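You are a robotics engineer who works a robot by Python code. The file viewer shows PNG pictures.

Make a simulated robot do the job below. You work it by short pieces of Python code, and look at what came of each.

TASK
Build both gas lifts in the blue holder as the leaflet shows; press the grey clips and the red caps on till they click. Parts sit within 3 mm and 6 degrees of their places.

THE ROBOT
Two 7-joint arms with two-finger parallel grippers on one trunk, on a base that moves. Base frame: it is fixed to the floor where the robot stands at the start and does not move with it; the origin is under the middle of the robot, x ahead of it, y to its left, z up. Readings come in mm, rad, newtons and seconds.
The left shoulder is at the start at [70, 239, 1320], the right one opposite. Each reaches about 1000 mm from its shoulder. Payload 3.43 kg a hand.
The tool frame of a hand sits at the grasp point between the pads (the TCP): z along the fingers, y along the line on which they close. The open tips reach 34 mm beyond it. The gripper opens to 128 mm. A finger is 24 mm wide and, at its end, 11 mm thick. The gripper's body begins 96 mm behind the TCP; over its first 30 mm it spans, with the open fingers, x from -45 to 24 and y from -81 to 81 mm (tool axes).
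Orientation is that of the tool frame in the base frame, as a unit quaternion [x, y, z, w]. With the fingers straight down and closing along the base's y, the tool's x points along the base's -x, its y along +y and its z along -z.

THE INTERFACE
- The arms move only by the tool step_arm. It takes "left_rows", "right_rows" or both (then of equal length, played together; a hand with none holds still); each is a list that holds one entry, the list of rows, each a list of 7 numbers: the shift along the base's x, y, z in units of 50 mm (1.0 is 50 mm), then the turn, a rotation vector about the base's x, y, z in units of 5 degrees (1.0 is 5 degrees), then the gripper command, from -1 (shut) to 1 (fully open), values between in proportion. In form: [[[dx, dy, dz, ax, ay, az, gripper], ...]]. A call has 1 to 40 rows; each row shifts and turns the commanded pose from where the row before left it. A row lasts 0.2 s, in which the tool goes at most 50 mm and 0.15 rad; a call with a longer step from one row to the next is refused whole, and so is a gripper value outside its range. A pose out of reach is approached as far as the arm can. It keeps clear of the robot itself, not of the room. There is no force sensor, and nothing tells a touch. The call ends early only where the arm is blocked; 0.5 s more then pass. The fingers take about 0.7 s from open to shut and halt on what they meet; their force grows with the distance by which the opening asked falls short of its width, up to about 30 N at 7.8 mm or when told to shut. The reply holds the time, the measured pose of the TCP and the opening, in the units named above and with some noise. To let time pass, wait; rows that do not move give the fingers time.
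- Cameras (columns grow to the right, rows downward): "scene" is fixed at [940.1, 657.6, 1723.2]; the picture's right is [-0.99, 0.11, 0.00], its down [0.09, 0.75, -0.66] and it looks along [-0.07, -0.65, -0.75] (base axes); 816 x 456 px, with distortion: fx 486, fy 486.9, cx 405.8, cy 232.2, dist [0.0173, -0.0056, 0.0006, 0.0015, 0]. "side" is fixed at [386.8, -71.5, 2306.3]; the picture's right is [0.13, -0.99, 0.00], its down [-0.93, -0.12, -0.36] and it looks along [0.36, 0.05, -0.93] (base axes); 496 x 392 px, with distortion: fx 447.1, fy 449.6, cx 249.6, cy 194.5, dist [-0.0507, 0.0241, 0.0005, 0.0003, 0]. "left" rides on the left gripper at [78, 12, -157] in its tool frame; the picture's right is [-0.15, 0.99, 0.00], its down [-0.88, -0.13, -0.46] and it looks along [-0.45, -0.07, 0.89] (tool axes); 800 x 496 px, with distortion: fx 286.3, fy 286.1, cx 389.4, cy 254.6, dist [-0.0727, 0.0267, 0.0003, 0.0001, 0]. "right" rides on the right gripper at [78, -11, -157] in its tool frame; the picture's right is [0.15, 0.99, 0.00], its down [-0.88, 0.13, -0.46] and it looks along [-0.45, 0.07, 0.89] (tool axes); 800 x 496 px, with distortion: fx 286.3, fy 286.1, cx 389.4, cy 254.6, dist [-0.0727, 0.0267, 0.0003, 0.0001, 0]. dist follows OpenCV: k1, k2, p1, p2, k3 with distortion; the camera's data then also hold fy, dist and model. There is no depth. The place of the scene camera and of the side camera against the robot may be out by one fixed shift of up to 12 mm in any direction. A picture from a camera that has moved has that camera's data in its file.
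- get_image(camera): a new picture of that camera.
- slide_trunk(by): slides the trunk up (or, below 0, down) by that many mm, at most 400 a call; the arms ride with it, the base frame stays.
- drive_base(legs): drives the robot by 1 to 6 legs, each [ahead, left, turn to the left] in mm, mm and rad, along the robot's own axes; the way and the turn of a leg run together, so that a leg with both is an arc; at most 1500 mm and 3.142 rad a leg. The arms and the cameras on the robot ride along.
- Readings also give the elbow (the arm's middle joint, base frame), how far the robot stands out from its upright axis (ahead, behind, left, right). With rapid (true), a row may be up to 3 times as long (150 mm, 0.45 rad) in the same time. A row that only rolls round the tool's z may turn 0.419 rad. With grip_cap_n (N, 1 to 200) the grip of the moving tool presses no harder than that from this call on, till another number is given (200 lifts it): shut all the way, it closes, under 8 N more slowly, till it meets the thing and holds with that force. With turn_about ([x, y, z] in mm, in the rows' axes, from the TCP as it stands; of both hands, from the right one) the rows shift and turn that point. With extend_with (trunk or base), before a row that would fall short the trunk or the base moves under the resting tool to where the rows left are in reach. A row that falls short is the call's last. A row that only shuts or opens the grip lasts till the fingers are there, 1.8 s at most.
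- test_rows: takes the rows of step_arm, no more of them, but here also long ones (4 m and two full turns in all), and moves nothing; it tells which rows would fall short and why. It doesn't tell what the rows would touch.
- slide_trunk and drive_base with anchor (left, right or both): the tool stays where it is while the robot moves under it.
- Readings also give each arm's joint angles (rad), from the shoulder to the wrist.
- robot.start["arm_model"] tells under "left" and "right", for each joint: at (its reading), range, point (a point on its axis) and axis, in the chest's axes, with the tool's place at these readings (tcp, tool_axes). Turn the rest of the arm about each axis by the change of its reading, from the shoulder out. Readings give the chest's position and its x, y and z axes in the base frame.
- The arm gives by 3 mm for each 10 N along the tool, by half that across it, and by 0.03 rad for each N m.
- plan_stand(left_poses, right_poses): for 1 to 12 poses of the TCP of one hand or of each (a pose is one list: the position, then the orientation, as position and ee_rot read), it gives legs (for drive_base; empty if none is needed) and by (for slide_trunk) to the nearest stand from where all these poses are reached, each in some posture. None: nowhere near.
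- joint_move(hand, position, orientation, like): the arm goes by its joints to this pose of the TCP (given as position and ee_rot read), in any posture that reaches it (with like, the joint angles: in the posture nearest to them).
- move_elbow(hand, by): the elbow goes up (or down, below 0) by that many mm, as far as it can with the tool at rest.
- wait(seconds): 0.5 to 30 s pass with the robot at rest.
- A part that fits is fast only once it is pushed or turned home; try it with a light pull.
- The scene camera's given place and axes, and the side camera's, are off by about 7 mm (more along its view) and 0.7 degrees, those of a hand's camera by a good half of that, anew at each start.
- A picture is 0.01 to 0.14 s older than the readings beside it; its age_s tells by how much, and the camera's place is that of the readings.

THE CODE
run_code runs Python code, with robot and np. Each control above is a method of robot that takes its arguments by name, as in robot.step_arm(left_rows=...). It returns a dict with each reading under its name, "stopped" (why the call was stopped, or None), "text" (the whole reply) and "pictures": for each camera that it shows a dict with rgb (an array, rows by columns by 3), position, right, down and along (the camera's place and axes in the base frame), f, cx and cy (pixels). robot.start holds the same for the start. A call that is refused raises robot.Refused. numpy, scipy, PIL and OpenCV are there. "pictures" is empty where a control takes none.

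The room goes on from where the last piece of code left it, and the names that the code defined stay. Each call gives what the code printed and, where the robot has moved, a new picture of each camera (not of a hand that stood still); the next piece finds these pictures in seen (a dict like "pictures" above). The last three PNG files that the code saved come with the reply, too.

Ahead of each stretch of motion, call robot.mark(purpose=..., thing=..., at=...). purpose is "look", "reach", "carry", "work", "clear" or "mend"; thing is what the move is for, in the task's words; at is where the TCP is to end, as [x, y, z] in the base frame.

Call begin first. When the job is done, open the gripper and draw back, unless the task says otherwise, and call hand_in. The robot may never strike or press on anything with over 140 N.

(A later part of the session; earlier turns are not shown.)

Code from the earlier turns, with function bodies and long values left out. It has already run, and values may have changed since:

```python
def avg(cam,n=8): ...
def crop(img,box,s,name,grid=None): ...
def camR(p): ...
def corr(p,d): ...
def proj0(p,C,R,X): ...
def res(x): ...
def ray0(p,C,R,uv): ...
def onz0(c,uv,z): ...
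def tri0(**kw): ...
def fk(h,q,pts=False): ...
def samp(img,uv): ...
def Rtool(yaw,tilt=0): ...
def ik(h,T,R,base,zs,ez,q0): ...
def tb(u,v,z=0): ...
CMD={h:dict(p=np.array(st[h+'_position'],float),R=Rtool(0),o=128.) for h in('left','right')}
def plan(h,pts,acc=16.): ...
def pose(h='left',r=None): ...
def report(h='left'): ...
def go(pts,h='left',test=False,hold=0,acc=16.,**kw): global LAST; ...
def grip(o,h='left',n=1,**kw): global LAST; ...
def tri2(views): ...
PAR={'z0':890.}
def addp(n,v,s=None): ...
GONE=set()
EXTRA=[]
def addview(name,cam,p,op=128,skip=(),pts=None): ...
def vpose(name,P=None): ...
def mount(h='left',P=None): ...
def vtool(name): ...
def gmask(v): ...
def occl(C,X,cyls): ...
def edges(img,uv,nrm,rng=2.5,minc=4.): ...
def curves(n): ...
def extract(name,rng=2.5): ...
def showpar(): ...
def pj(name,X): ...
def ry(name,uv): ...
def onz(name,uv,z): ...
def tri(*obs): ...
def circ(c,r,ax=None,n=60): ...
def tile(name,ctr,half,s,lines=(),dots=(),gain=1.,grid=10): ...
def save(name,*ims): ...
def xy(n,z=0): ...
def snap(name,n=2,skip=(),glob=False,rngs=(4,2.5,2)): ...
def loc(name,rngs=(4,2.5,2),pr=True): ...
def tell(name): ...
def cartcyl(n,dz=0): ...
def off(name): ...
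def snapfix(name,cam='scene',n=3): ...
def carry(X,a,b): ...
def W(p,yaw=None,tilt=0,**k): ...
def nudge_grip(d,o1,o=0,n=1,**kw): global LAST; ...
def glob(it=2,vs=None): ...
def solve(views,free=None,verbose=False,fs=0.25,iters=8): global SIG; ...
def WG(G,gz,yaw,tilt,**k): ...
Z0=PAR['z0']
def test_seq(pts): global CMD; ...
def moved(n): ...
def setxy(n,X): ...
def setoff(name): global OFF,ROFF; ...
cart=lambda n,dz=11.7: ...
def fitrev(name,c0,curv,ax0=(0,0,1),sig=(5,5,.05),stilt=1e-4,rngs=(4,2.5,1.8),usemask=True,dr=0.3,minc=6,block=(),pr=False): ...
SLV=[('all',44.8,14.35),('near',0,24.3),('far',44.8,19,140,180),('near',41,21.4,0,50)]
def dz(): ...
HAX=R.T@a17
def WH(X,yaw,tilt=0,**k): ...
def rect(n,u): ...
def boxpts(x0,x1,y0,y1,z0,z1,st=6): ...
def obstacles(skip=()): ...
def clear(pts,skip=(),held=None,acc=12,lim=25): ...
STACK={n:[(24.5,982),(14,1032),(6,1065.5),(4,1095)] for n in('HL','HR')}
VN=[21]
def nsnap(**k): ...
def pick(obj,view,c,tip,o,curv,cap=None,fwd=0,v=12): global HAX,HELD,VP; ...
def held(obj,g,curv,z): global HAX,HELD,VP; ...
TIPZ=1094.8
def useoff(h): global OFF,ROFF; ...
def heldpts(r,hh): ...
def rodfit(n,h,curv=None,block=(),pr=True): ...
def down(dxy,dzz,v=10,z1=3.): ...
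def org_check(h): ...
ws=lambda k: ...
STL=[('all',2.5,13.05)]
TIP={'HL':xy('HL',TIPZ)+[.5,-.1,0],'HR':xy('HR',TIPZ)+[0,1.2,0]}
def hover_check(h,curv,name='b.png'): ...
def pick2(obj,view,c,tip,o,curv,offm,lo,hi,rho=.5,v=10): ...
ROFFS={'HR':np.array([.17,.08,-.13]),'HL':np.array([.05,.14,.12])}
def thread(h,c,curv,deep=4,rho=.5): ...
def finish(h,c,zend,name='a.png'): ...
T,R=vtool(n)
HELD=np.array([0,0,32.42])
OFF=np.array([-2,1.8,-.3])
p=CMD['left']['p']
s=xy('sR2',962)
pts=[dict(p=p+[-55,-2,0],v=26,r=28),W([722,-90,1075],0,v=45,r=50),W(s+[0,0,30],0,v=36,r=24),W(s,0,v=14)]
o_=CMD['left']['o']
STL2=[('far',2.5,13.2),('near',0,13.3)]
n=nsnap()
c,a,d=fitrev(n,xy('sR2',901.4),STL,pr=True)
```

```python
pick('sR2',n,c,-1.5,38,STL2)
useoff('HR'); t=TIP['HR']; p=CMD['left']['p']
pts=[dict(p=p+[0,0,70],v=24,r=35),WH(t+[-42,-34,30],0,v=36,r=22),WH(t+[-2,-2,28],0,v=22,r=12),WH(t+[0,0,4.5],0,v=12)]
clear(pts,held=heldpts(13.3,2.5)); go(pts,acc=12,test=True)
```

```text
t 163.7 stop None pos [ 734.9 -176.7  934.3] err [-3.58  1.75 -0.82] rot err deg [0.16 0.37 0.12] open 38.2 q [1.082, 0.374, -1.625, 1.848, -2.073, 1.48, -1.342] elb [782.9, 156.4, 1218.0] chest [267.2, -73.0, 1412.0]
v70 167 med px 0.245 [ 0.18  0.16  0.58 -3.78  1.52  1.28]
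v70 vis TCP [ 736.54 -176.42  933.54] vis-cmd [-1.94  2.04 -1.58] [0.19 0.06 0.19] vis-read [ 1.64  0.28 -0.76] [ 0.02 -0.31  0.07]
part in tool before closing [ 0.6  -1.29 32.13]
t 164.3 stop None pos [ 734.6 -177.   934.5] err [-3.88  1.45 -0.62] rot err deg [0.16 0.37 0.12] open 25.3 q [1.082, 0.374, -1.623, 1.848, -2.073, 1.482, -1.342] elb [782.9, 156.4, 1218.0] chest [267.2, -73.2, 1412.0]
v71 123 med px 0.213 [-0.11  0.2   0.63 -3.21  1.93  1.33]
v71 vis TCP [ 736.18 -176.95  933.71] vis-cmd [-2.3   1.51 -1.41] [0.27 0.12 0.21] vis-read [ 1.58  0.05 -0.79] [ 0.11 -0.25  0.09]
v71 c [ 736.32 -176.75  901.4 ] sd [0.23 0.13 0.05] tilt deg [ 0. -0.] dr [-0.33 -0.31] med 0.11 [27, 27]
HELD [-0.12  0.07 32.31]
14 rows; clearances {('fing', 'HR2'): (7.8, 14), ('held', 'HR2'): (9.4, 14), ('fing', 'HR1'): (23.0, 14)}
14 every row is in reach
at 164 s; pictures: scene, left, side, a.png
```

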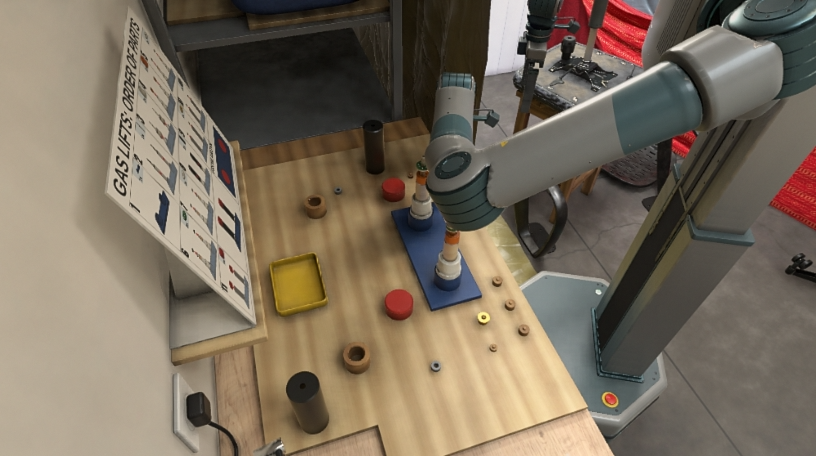

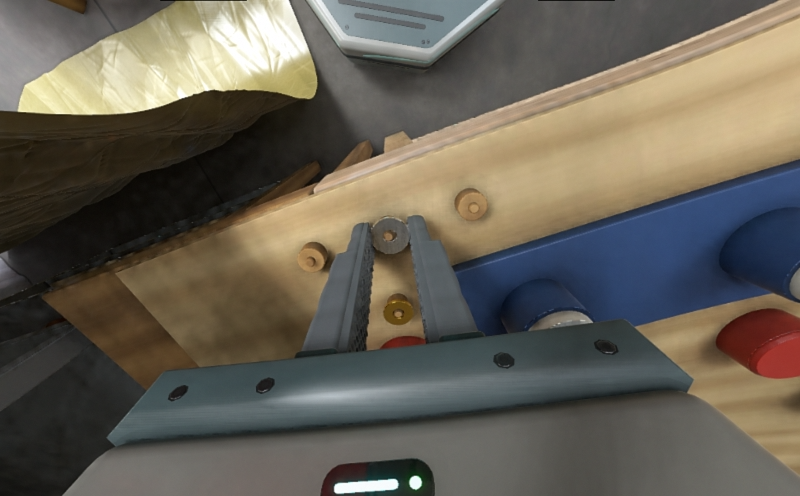

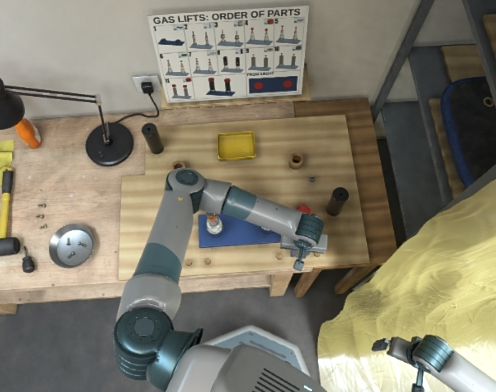

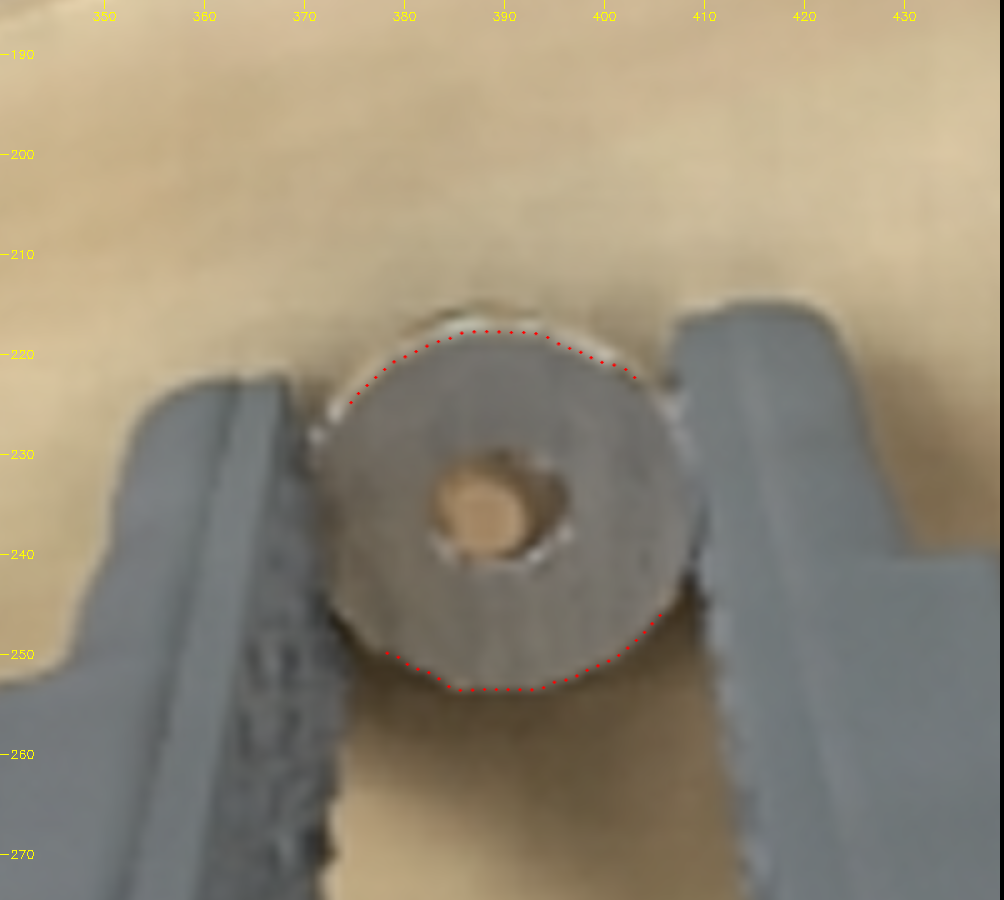

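```python
robot.mark(purpose='carry',thing='second steel washer (right lift)',at=[816.2,-69,1109])
go(pts,acc=12)
n,c=hover_check('HR',STL2)
```

```text
t 167.6 stop None pos [ 815.9  -70.  1131.2] err [-2.14  1.67  0.09] rot err deg [ 0.28  0.19 -0.02] open 25.3 q [1.351, 0.665, -1.405, 2.035, -1.716, 1.674, -1.503] elb [800.6, 270.3, 1340.8] chest [267.0, -72.3, 1412.3]
v72 473 med px 0.143 [ 0.33  0.33 -0.5  -1.28  0.07 -0.57]
v72 vis TCP [ 815.    -68.63 1131.43] vis-cmd [-3.04  3.04  0.32] [ 0.19  0.05 -0.06] vis-read [-0.9   1.37  0.23] [-0.09 -0.15 -0.05]
held now [ 0.62 -0.05 32.31] part-socket [  -1.77    1.33 1099.12]
part-oldtip [-1.77  0.33  4.32]
at 168 s; pictures: scene, left, side, b.png
```

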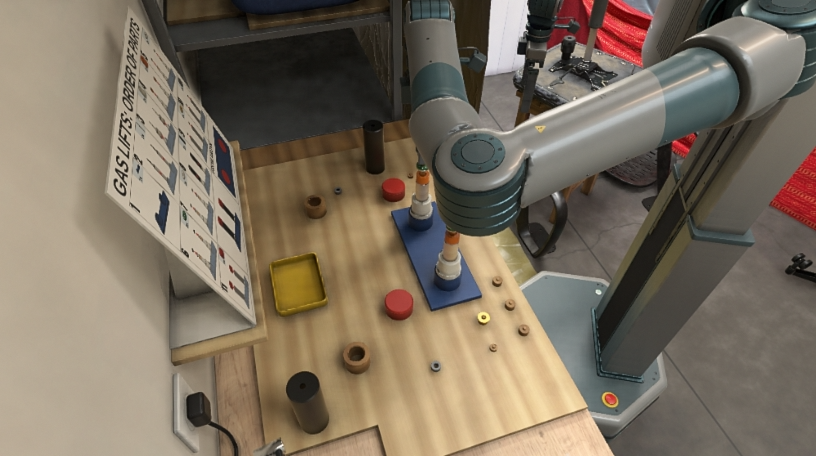

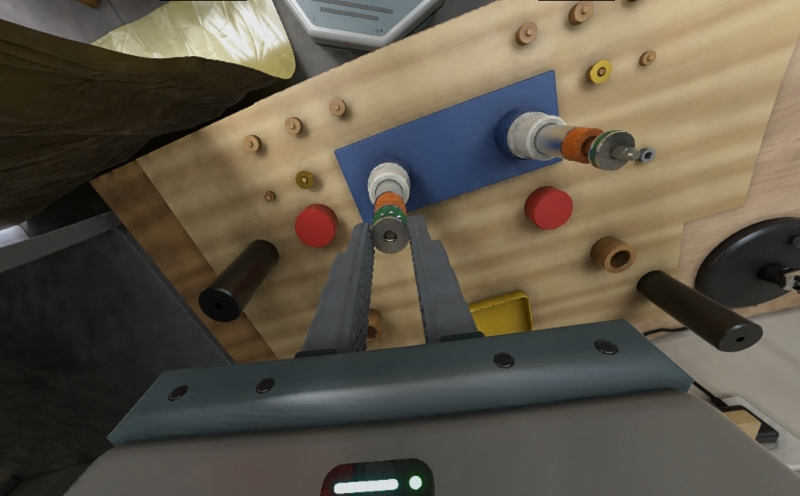

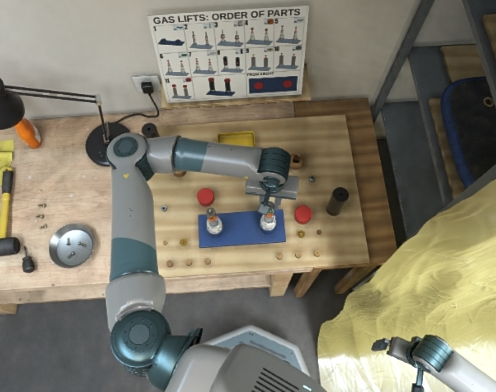

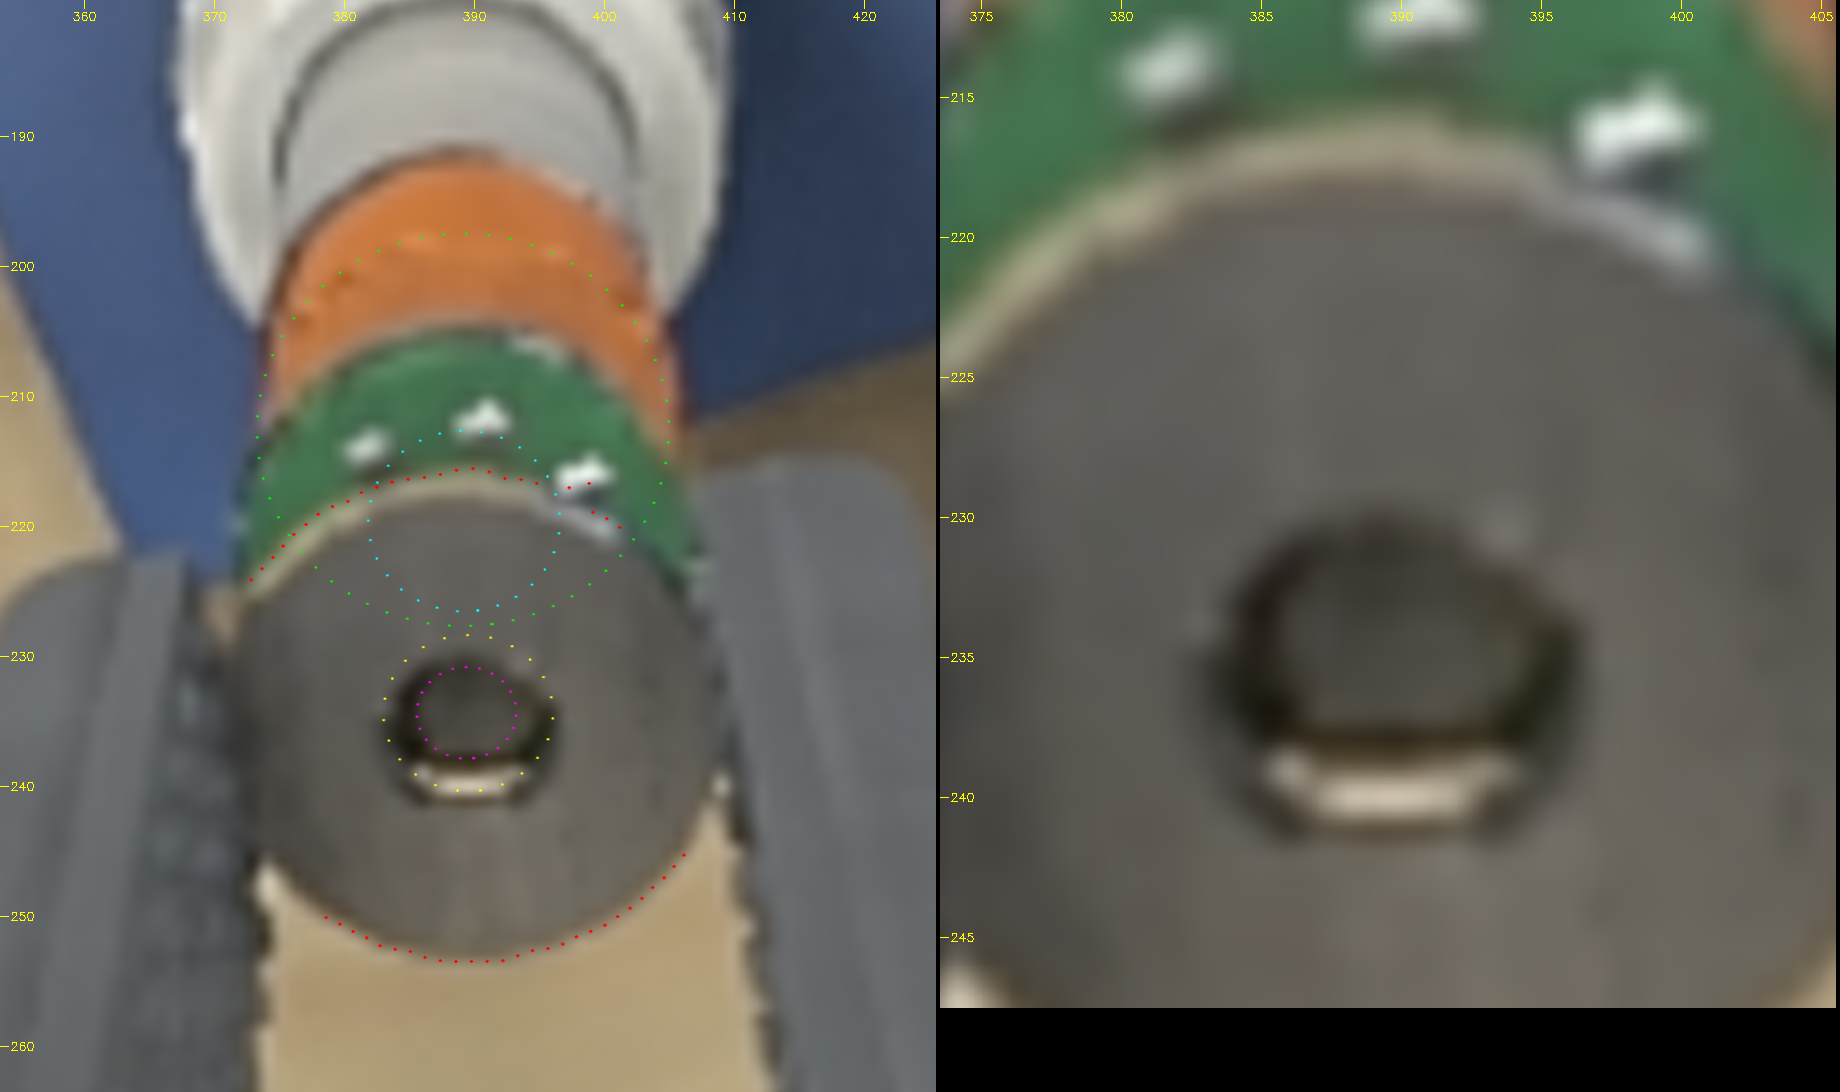

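```python
HELD=np.array([.6,0,32.3]); n,c=thread('HR',c,STL2)
```

```text
t 168.8 stop None pos [ 817.2  -69.6 1123. ] err [-2.09  2.18  0.3 ] rot err deg [ 0.28  0.19 -0.02] open 25.3 q [1.339, 0.665, -1.412, 2.026, -1.731, 1.663, -1.513] elb [800.5, 269.1, 1335.1] chest [266.9, -72.3, 1412.3]
v73 480 med px 0.142 [ 0.97  1.01  2.29 -1.25 -1.41  0.24]
v73 vis TCP [ 817.15  -68.82 1122.95] vis-cmd [-2.13  2.96  0.25] [ 0.19  0.05 -0.04] vis-read [-0.05  0.78 -0.05] [-0.09 -0.14 -0.02]
held now [ 0.6  -0.06 32.3 ] part-socket [   0.4     1.13 1090.66]
part-oldtip [ 0.4   0.13 -4.14]
at 169 s; pictures: scene, left, side, b.png
```

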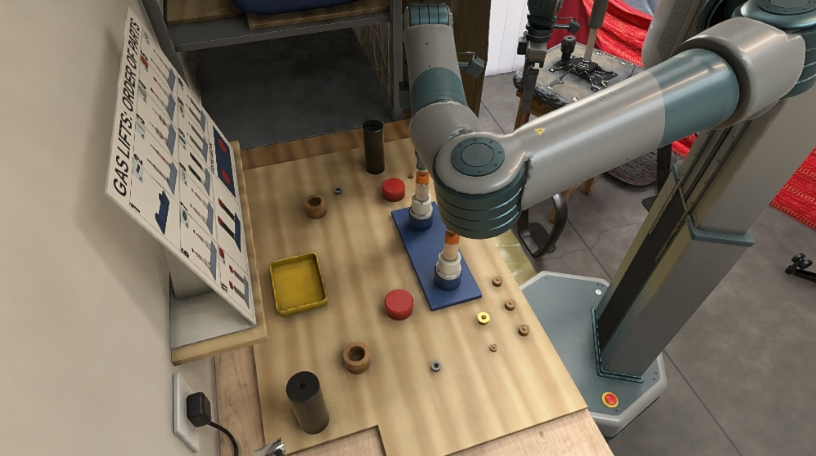

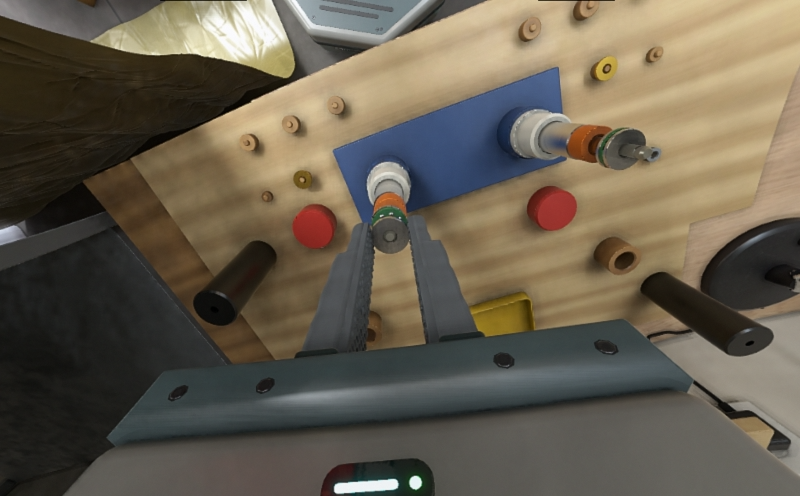

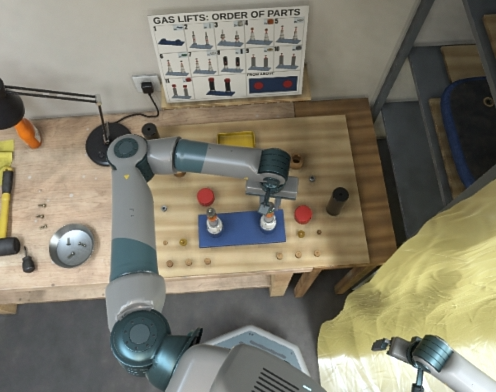

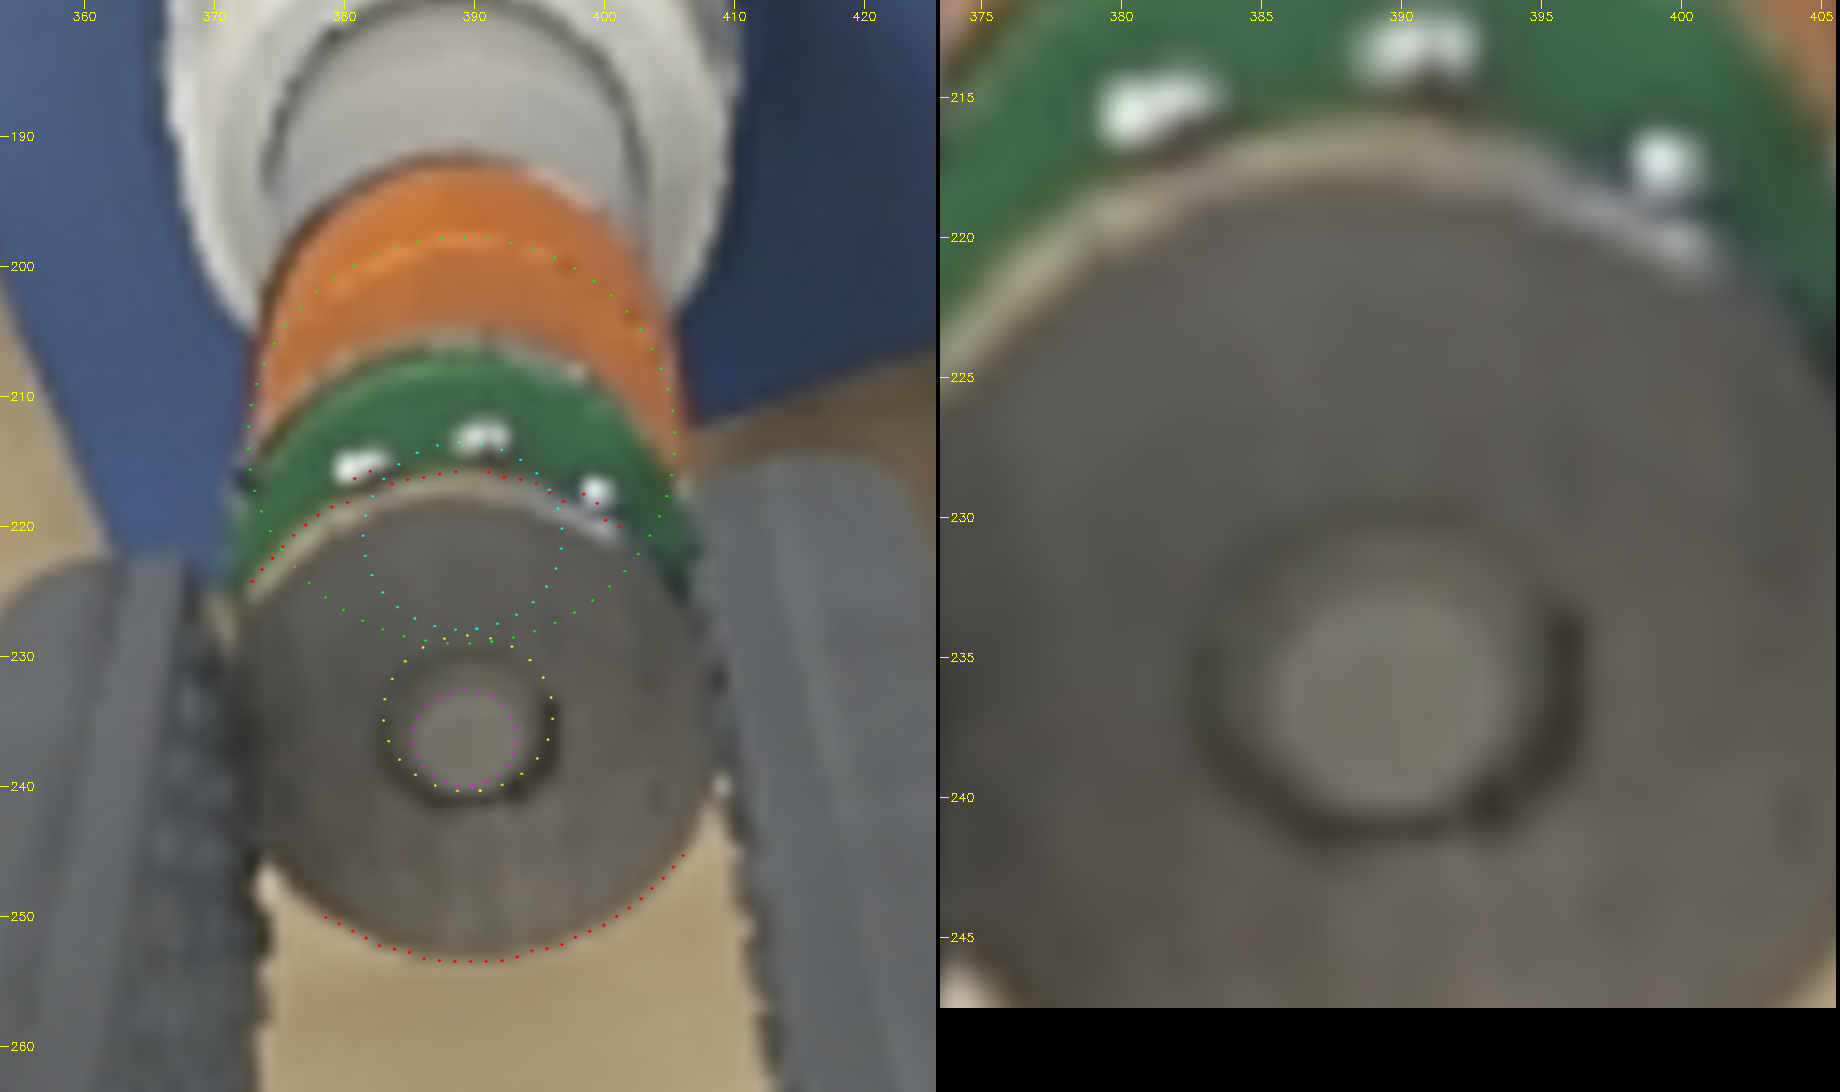

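```python
c=finish('HR',c,1077.5)
n=f'v{VN[0]}'
t=TIP['HL'].copy()
L=[circ(np.r_[t[:2],z],r,n=40) for z,r in((1065.7,13.3),(1074,13.3),(TIPZ,2.7),(1048.2,13.5))]
uv=pj(n,np.r_[t[:2],1072])
print(uv)
save('b.png',tile(n,np.ravel(uv),(50,34),14,L,gain=1.2))
for v in ('v73',n):
    print(fitrev(v,np.r_[t[:2],1075],[('far',0,13.2)],sig=(.5,.5,5),pr=True,dr=.1)[0])
```

```text
t 169.7 stop None pos [ 816.9  -70.5 1111. ] err [-1.89  1.15  1.63] rot err deg [ 0.28  0.19 -0.02] open 25.3 q [1.319, 0.663, -1.422, 2.019, -1.754, 1.649, -1.517] elb [800.3, 268.3, 1325.7] chest [266.9, -72.3, 1412.3]
v74 478 med px 0.140 [ 0.76 -0.73  0.33  0.39 -1.79 -1.09]
v74 vis TCP [ 817.21  -69.45 1110.6 ] vis-cmd [-1.58  2.2   1.23] [ 0.24  0.05 -0.05] vis-read [ 0.31  1.05 -0.4 ] [-0.04 -0.14 -0.04]
end [   0.46   -0.41 1078.3 ]
[[634.24 150.59]]
v73 c [ 783.56   96.48 1077.08] sd [0.15 0.46 0.57] tilt deg [ 0. -0.] dr [-0.02] med 0.08 [38]
[ 783.56   96.48 1077.08]
v74 c [ 783.58   96.41 1077.04] sd [0.15 0.46 0.53] tilt deg [0. 0.] dr [0.] med 0.1 [40]
[ 783.58   96.41 1077.04]
at 170 s; pictures: scene, left, side, a.png, b.png
```

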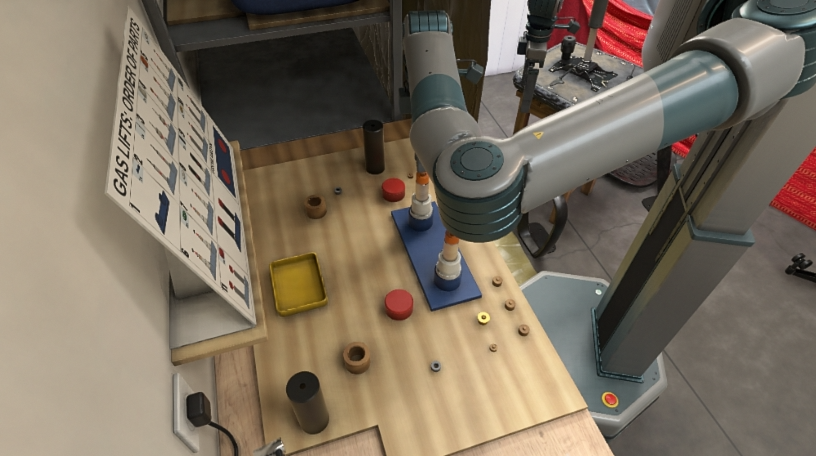

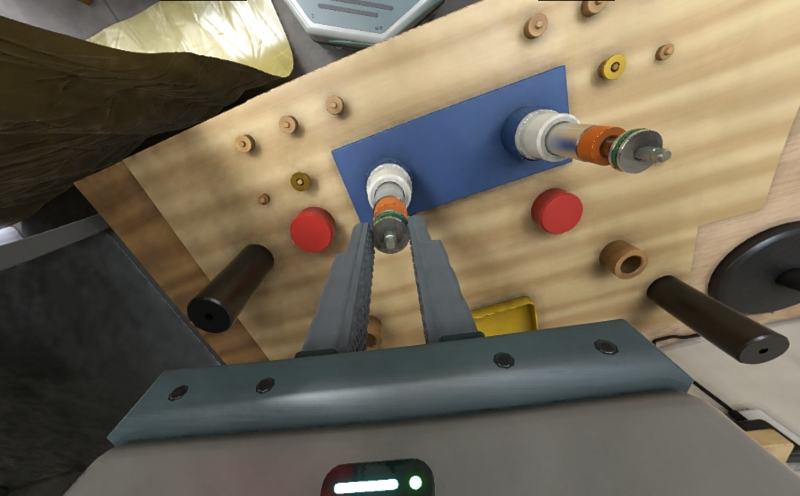

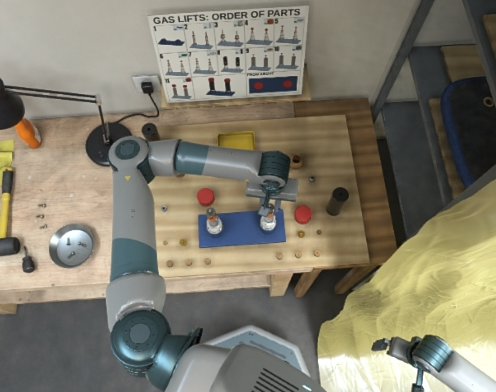

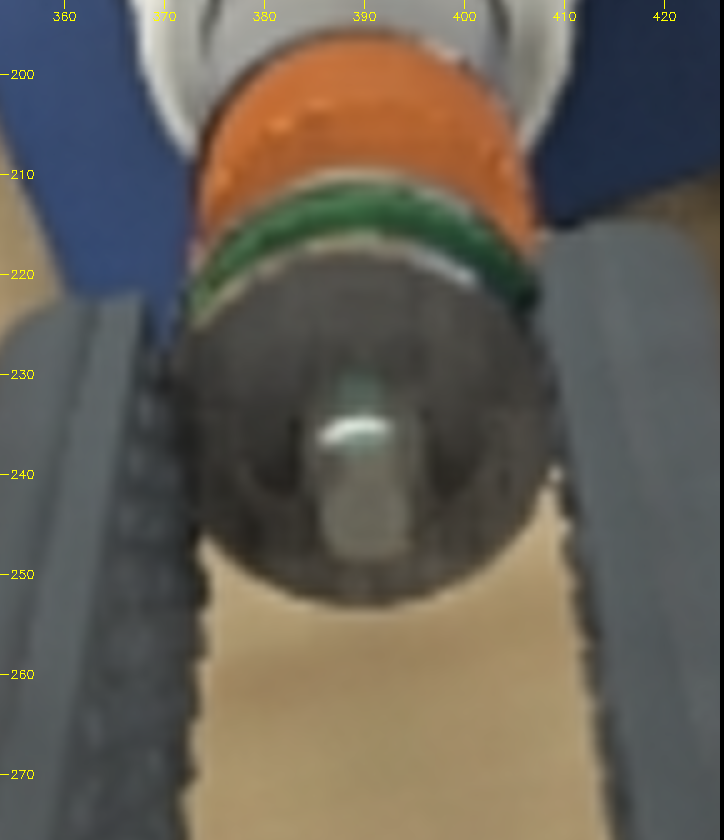

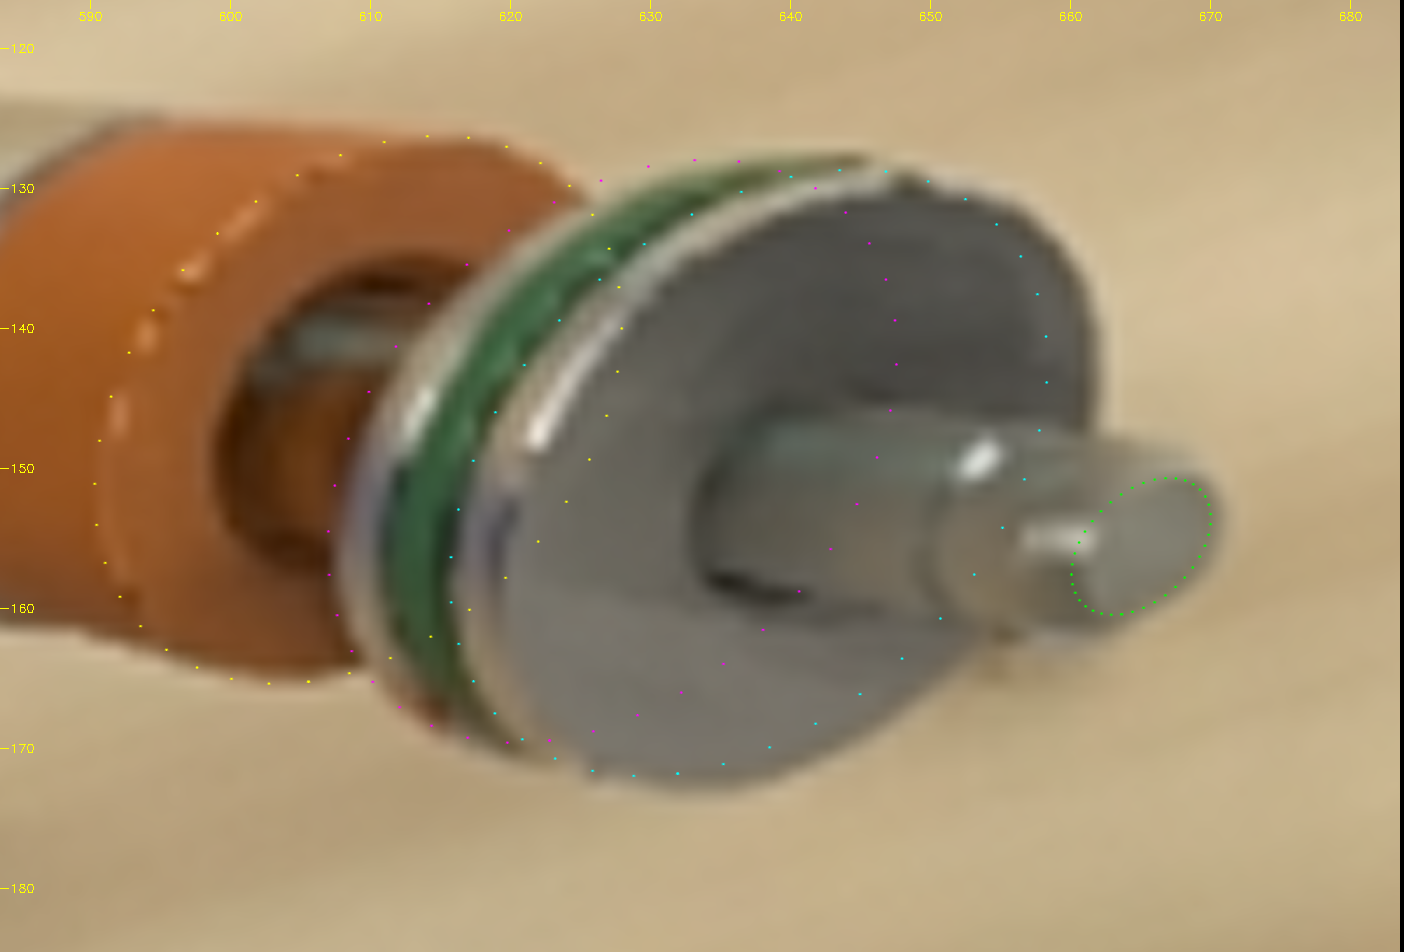

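```python
STACK['HL']=[(24.5,982),(14,1077),(4,1095)]; STACK['HR']=[(24.5,982),(14,1077),(4,1095)]
OFF=np.array([-2,2.0,-.3])
p=CMD['left']['p']; s=xy('tR',1078)
pts=[dict(p=p+[52,0,2],v=26,r=28,o=50),W(s+[0,12,28],0,v=45,r=30,o=70),W(s,0,v=16)]
o_=CMD['left']['o']; CMD['left']['o']=44
clear(pts); go(pts,acc=12,test=True); CMD['left']['o']=o_
print({k:round(v,2) for k,v in PAR.items() if k.startswith(('tube','sleeve','sock','cap','clip','brass'))}); print(SLV)
print(ROFFS)
```

```text
11 rows; clearances {('fing', 'HR1'): (7.7, 0), ('fing', 'HR2'): (17.7, 0), ('fing', 'tR'): (22.5, 11)}
11 every row is in reach
{'sock_r': 27.55, 'sock_z': 936.94, 'sock_h': 15.28, 'cap_r': 28.05, 'cap_z': 915.82, 'clip_r': 8.75, 'clip_z': 897.38, 'clip_h': 4.31, 'brass_r': 11.98, 'brass_z': 903.43, 'tube_r': 24.27, 'tube_z': 1021.61, 'tube_h': 3.99, 'sleeve_r': 22.0, 'sleeve_z': 934.36, 'sleeve_h': 14.31, 'capL_x': 888.7, 'capL_y': 145.47, 'capR_x': 867.88, 'capR_y': -179.72, 'brass_b': 901.4}
[('all', 44.8, 14.35), ('near', 0, 24.3), ('far', 44.8, 19, 140, 180), ('near', 41, 21.4, 0, 50)]
{'HR': array([ 0.17,  0.08, -0.13]), 'HL': array([0.05, 0.14, 0.12])}
at 170 s; pictures: scene, side
```

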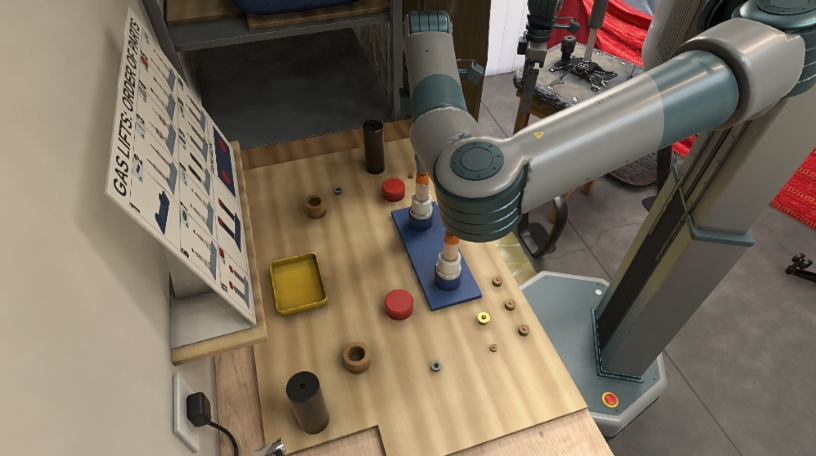

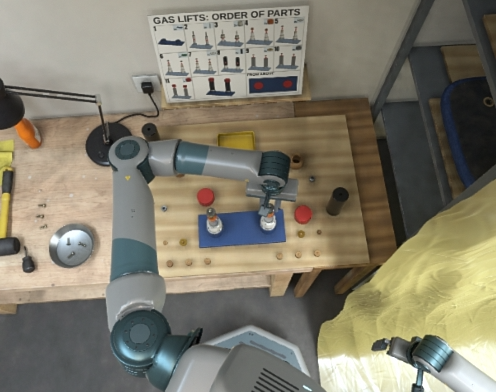

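```python
robot.mark(purpose='clear',thing='second steel washer (right lift)',at=[float(x) for x in p+OFF+[52,0,2]])
grip(44)
n=nsnap(); save('b.png',tile(n,(390,230),(36,42),10,gain=1.2))
robot.mark(purpose='reach',thing='black tube (right lift)',at=[905.3,-279.4,1010])
go(pts,acc=12)
TUB=[('all',132.1,24.0),('near',0,24.27),('side',(5,125),24.27)]
n=nsnap(); c,a,d=fitrev(n,xy('tR',Z0),TUB,pr=True)
save('a.png',tile(n,(390,205),(70,70),7,dots=d,gain=1.6))
```

```text
t 170.4 stop None pos [ 816.6  -70.3 1109.1] err [-2.19  1.35 -0.27] rot err deg [ 0.28  0.19 -0.02] open 44.4 q [1.319, 0.661, -1.424, 2.019, -1.756, 1.649, -1.517] elb [800.3, 268.3, 1325.7] chest [267.0, -72.4, 1412.3]
v75 474 med px 0.158 [ 0.51 -0.81 -0.71  0.3   0.48 -0.45]
v75 vis TCP [ 817.3   -69.47 1109.41] vis-cmd [-1.49  2.18  0.03] [ 0.34  0.1  -0.04] vis-read [0.7  0.83 0.31] [ 0.05 -0.09 -0.02]
t 173.1 stop None pos [ 905.4 -283.1 1076.7] err [-1.92 -1.71 -1.6 ] rot err deg [ 0.06  0.31 -0.13] open 70.5 q [1.351, 0.14, -1.461, 1.246, -1.801, 1.569, -1.759] elb [809.8, 45.4, 1322.7] chest [267.6, -74.5, 1411.3]
v76 245 med px 0.214 [-0.72  0.46  0.94 -1.17  2.76 -0.32]
v76 vis TCP [ 906.31 -281.82 1076.43] vis-cmd [-1.01 -0.43 -1.87] [ 0.09  0.12 -0.03] vis-read [ 0.91  1.28 -0.27] [ 0.04 -0.19  0.1 ]
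v76 c [ 904.96 -279.26  889.52] sd [0.07 0.05 0.05] tilt deg [-0.  0.] dr [ 0.58 -0.08  0.14] med 0.1 [103, 40, 39]
at 173 s; pictures: scene, left, side, b.png, a.png
```

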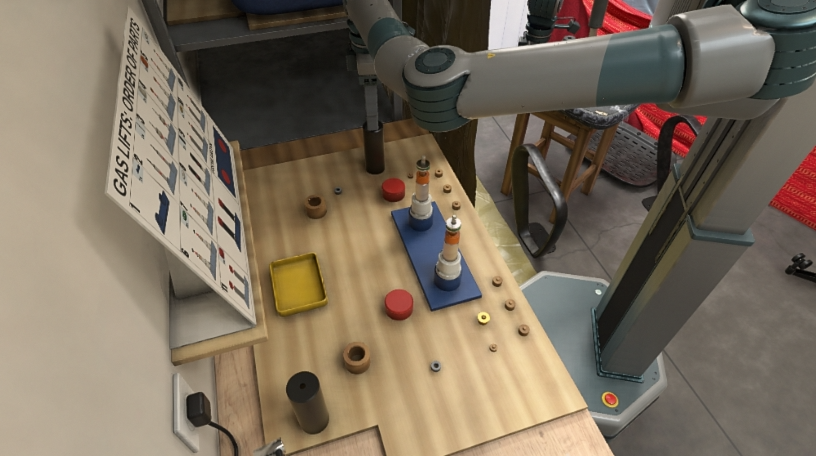

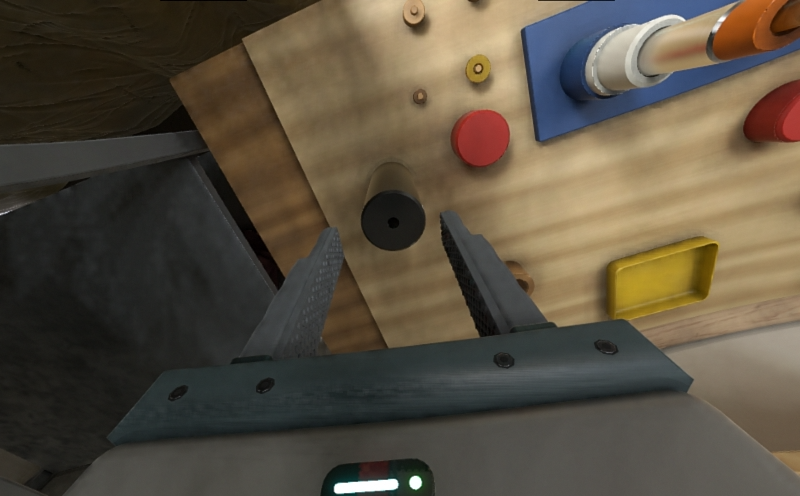

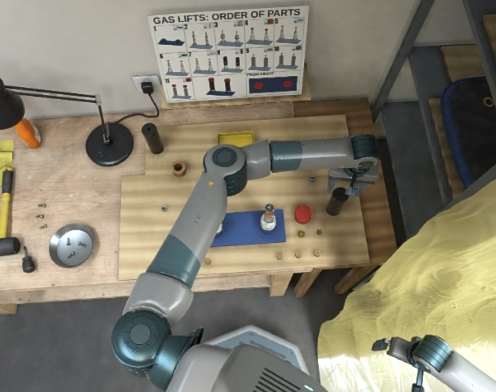

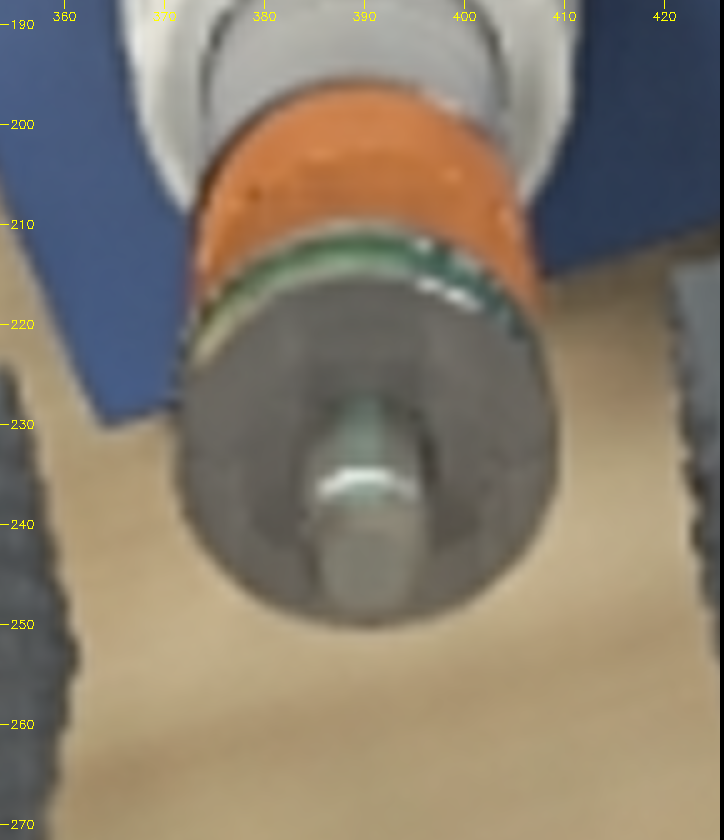

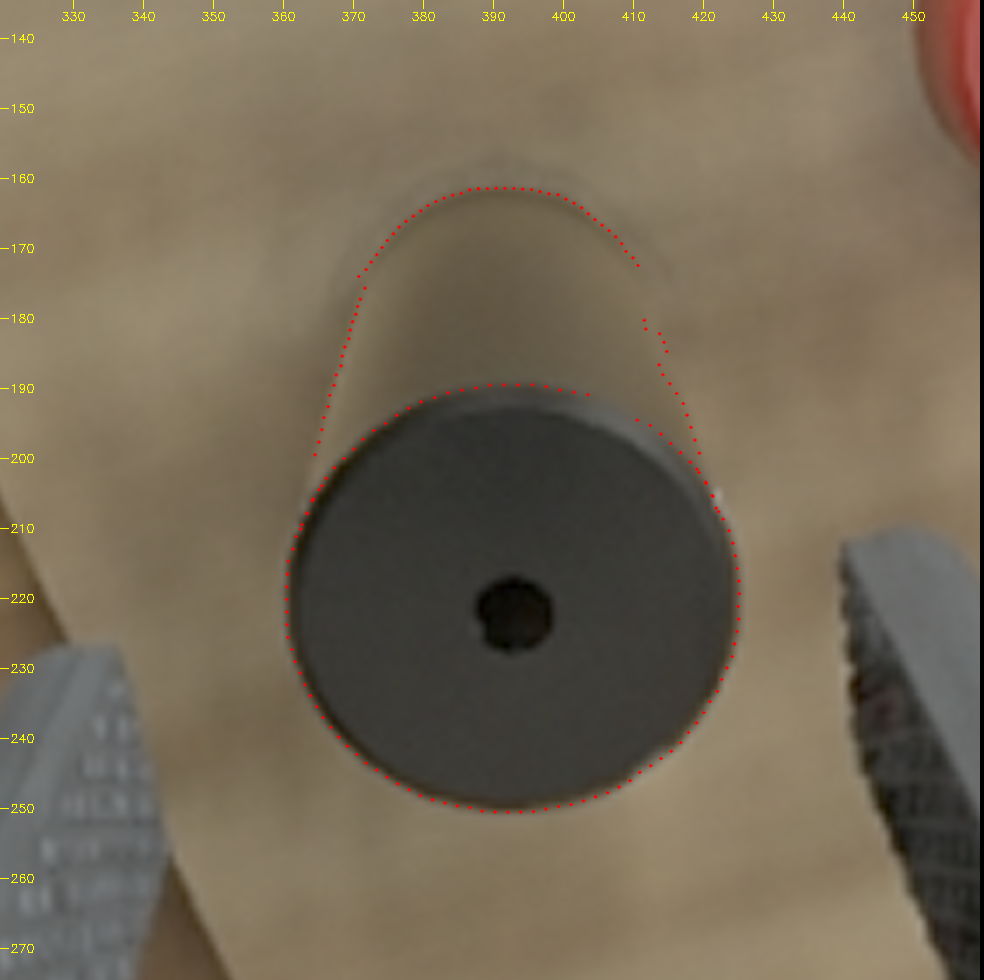

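```python
TUB=[('all',132.1,4.1),('far',131,24.27),('near',0,24.27),('side',(5,125),24.27)]
def pick_tube(obj,view,c,offm,zg=120,fwd=-1.,o=62,rho=.7):
    global HELD,HAX,VP
    T,R=vtool(view); g=c+[0,0,zg]; d=g-T-fwd*R[:,0]+(1-rho)*(off(view)-offm); p=CMD['left']['p']
    go([dict(p=p+[d[0],d[1],d[2]*.3],v=16,r=8),dict(p=p+d,v=16,o=o)],acc=9)
    n=nsnap(rngs=(3,2)); c1,a,dd=fitrev(n,c,TUB,pr=True); T,R=vtool(n); gg=R.T@(c1+[0,0,zg]-T); print('part in tool before closing',gg)
    if abs(gg[1])>2.5 or abs(gg[0]-fwd)>3: raise RuntimeError('check')
    grip(0); GONE.add(obj); EXTRA.append((c1[0],c1[1],27,Z0,1023))
    VP=nsnap(rngs=(3,2)); EXTRA.pop(); T,R=vtool(VP); c2,a,dd=fitrev(VP,c1,TUB,pr=True,stilt=.01); HELD=R.T@(c2-T); HAX=R.T@a; print('HELD',HELD,'HAX',HAX)
    save('a.png',tile(VP,(390,230),(70,75),7,dots=dd,gain=1.6))
pick_tube('tR',n,c,np.array([-1.5,.8,-1.2]))
```

```text
t 175.1 stop None pos [ 903.9 -278.1 1009.5] err [-1.22  1.1  -1.69] rot err deg [ 0.17 -0.26 -0.01] open 62.3 q [1.271, 0.129, -1.51, 1.197, -1.862, 1.478, -1.78] elb [798.5, 44.6, 1283.8] chest [267.6, -74.5, 1411.3]
v77 274 med px 0.313 [-0.24  1.38  1.53 -0.24  4.03 -3.12]
v77 vis TCP [ 904.82 -278.9  1009.  ] vis-cmd [-0.31  0.3  -2.19] [ 0.3  -0.17  0.15] vis-read [ 0.92 -0.8  -0.5 ] [0.13 0.09 0.17]
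v77 c [ 905.59 -279.38  889.53] sd [0.11 0.04 0.05] tilt deg [ 0. -0.] dr [0.06 0.38 0.22 0.45] med 0.14 [22, 61, 47, 61]
part in tool before closing [-0.78 -0.49 -0.53]
t 176.2 stop None pos [ 903.9 -277.6 1009.5] err [-1.22  1.6  -1.69] rot err deg [ 0.17 -0.15 -0.13] open 49.4 q [1.271, 0.131, -1.51, 1.197, -1.861, 1.478, -1.782] elb [797.6, 46.4, 1286.0] chest [267.6, -74.6, 1411.3]
v78 126 med px 0.207 [ 0.67  0.38  1.16 -2.53  0.49 -2.27]
v78 vis TCP [ 904.26 -278.05 1009.05] vis-cmd [-0.86  1.14 -2.14] [ 0.11 -0.21 -0.01] vis-read [ 0.36 -0.45 -0.45] [-0.06 -0.06  0.12]
v78 c [ 904.95 -278.5   889.53] sd [0.3  0.15 0.05] tilt deg [0.3  0.24] dr [ 0.37  0.03 -0.02  0.53] med 0.13 [23, 43, 47, 36]
HELD [ -0.09  -0.33 119.52] HAX [-0.01  0.   -1.  ]
at 176 s; pictures: scene, left, side, a.png
```

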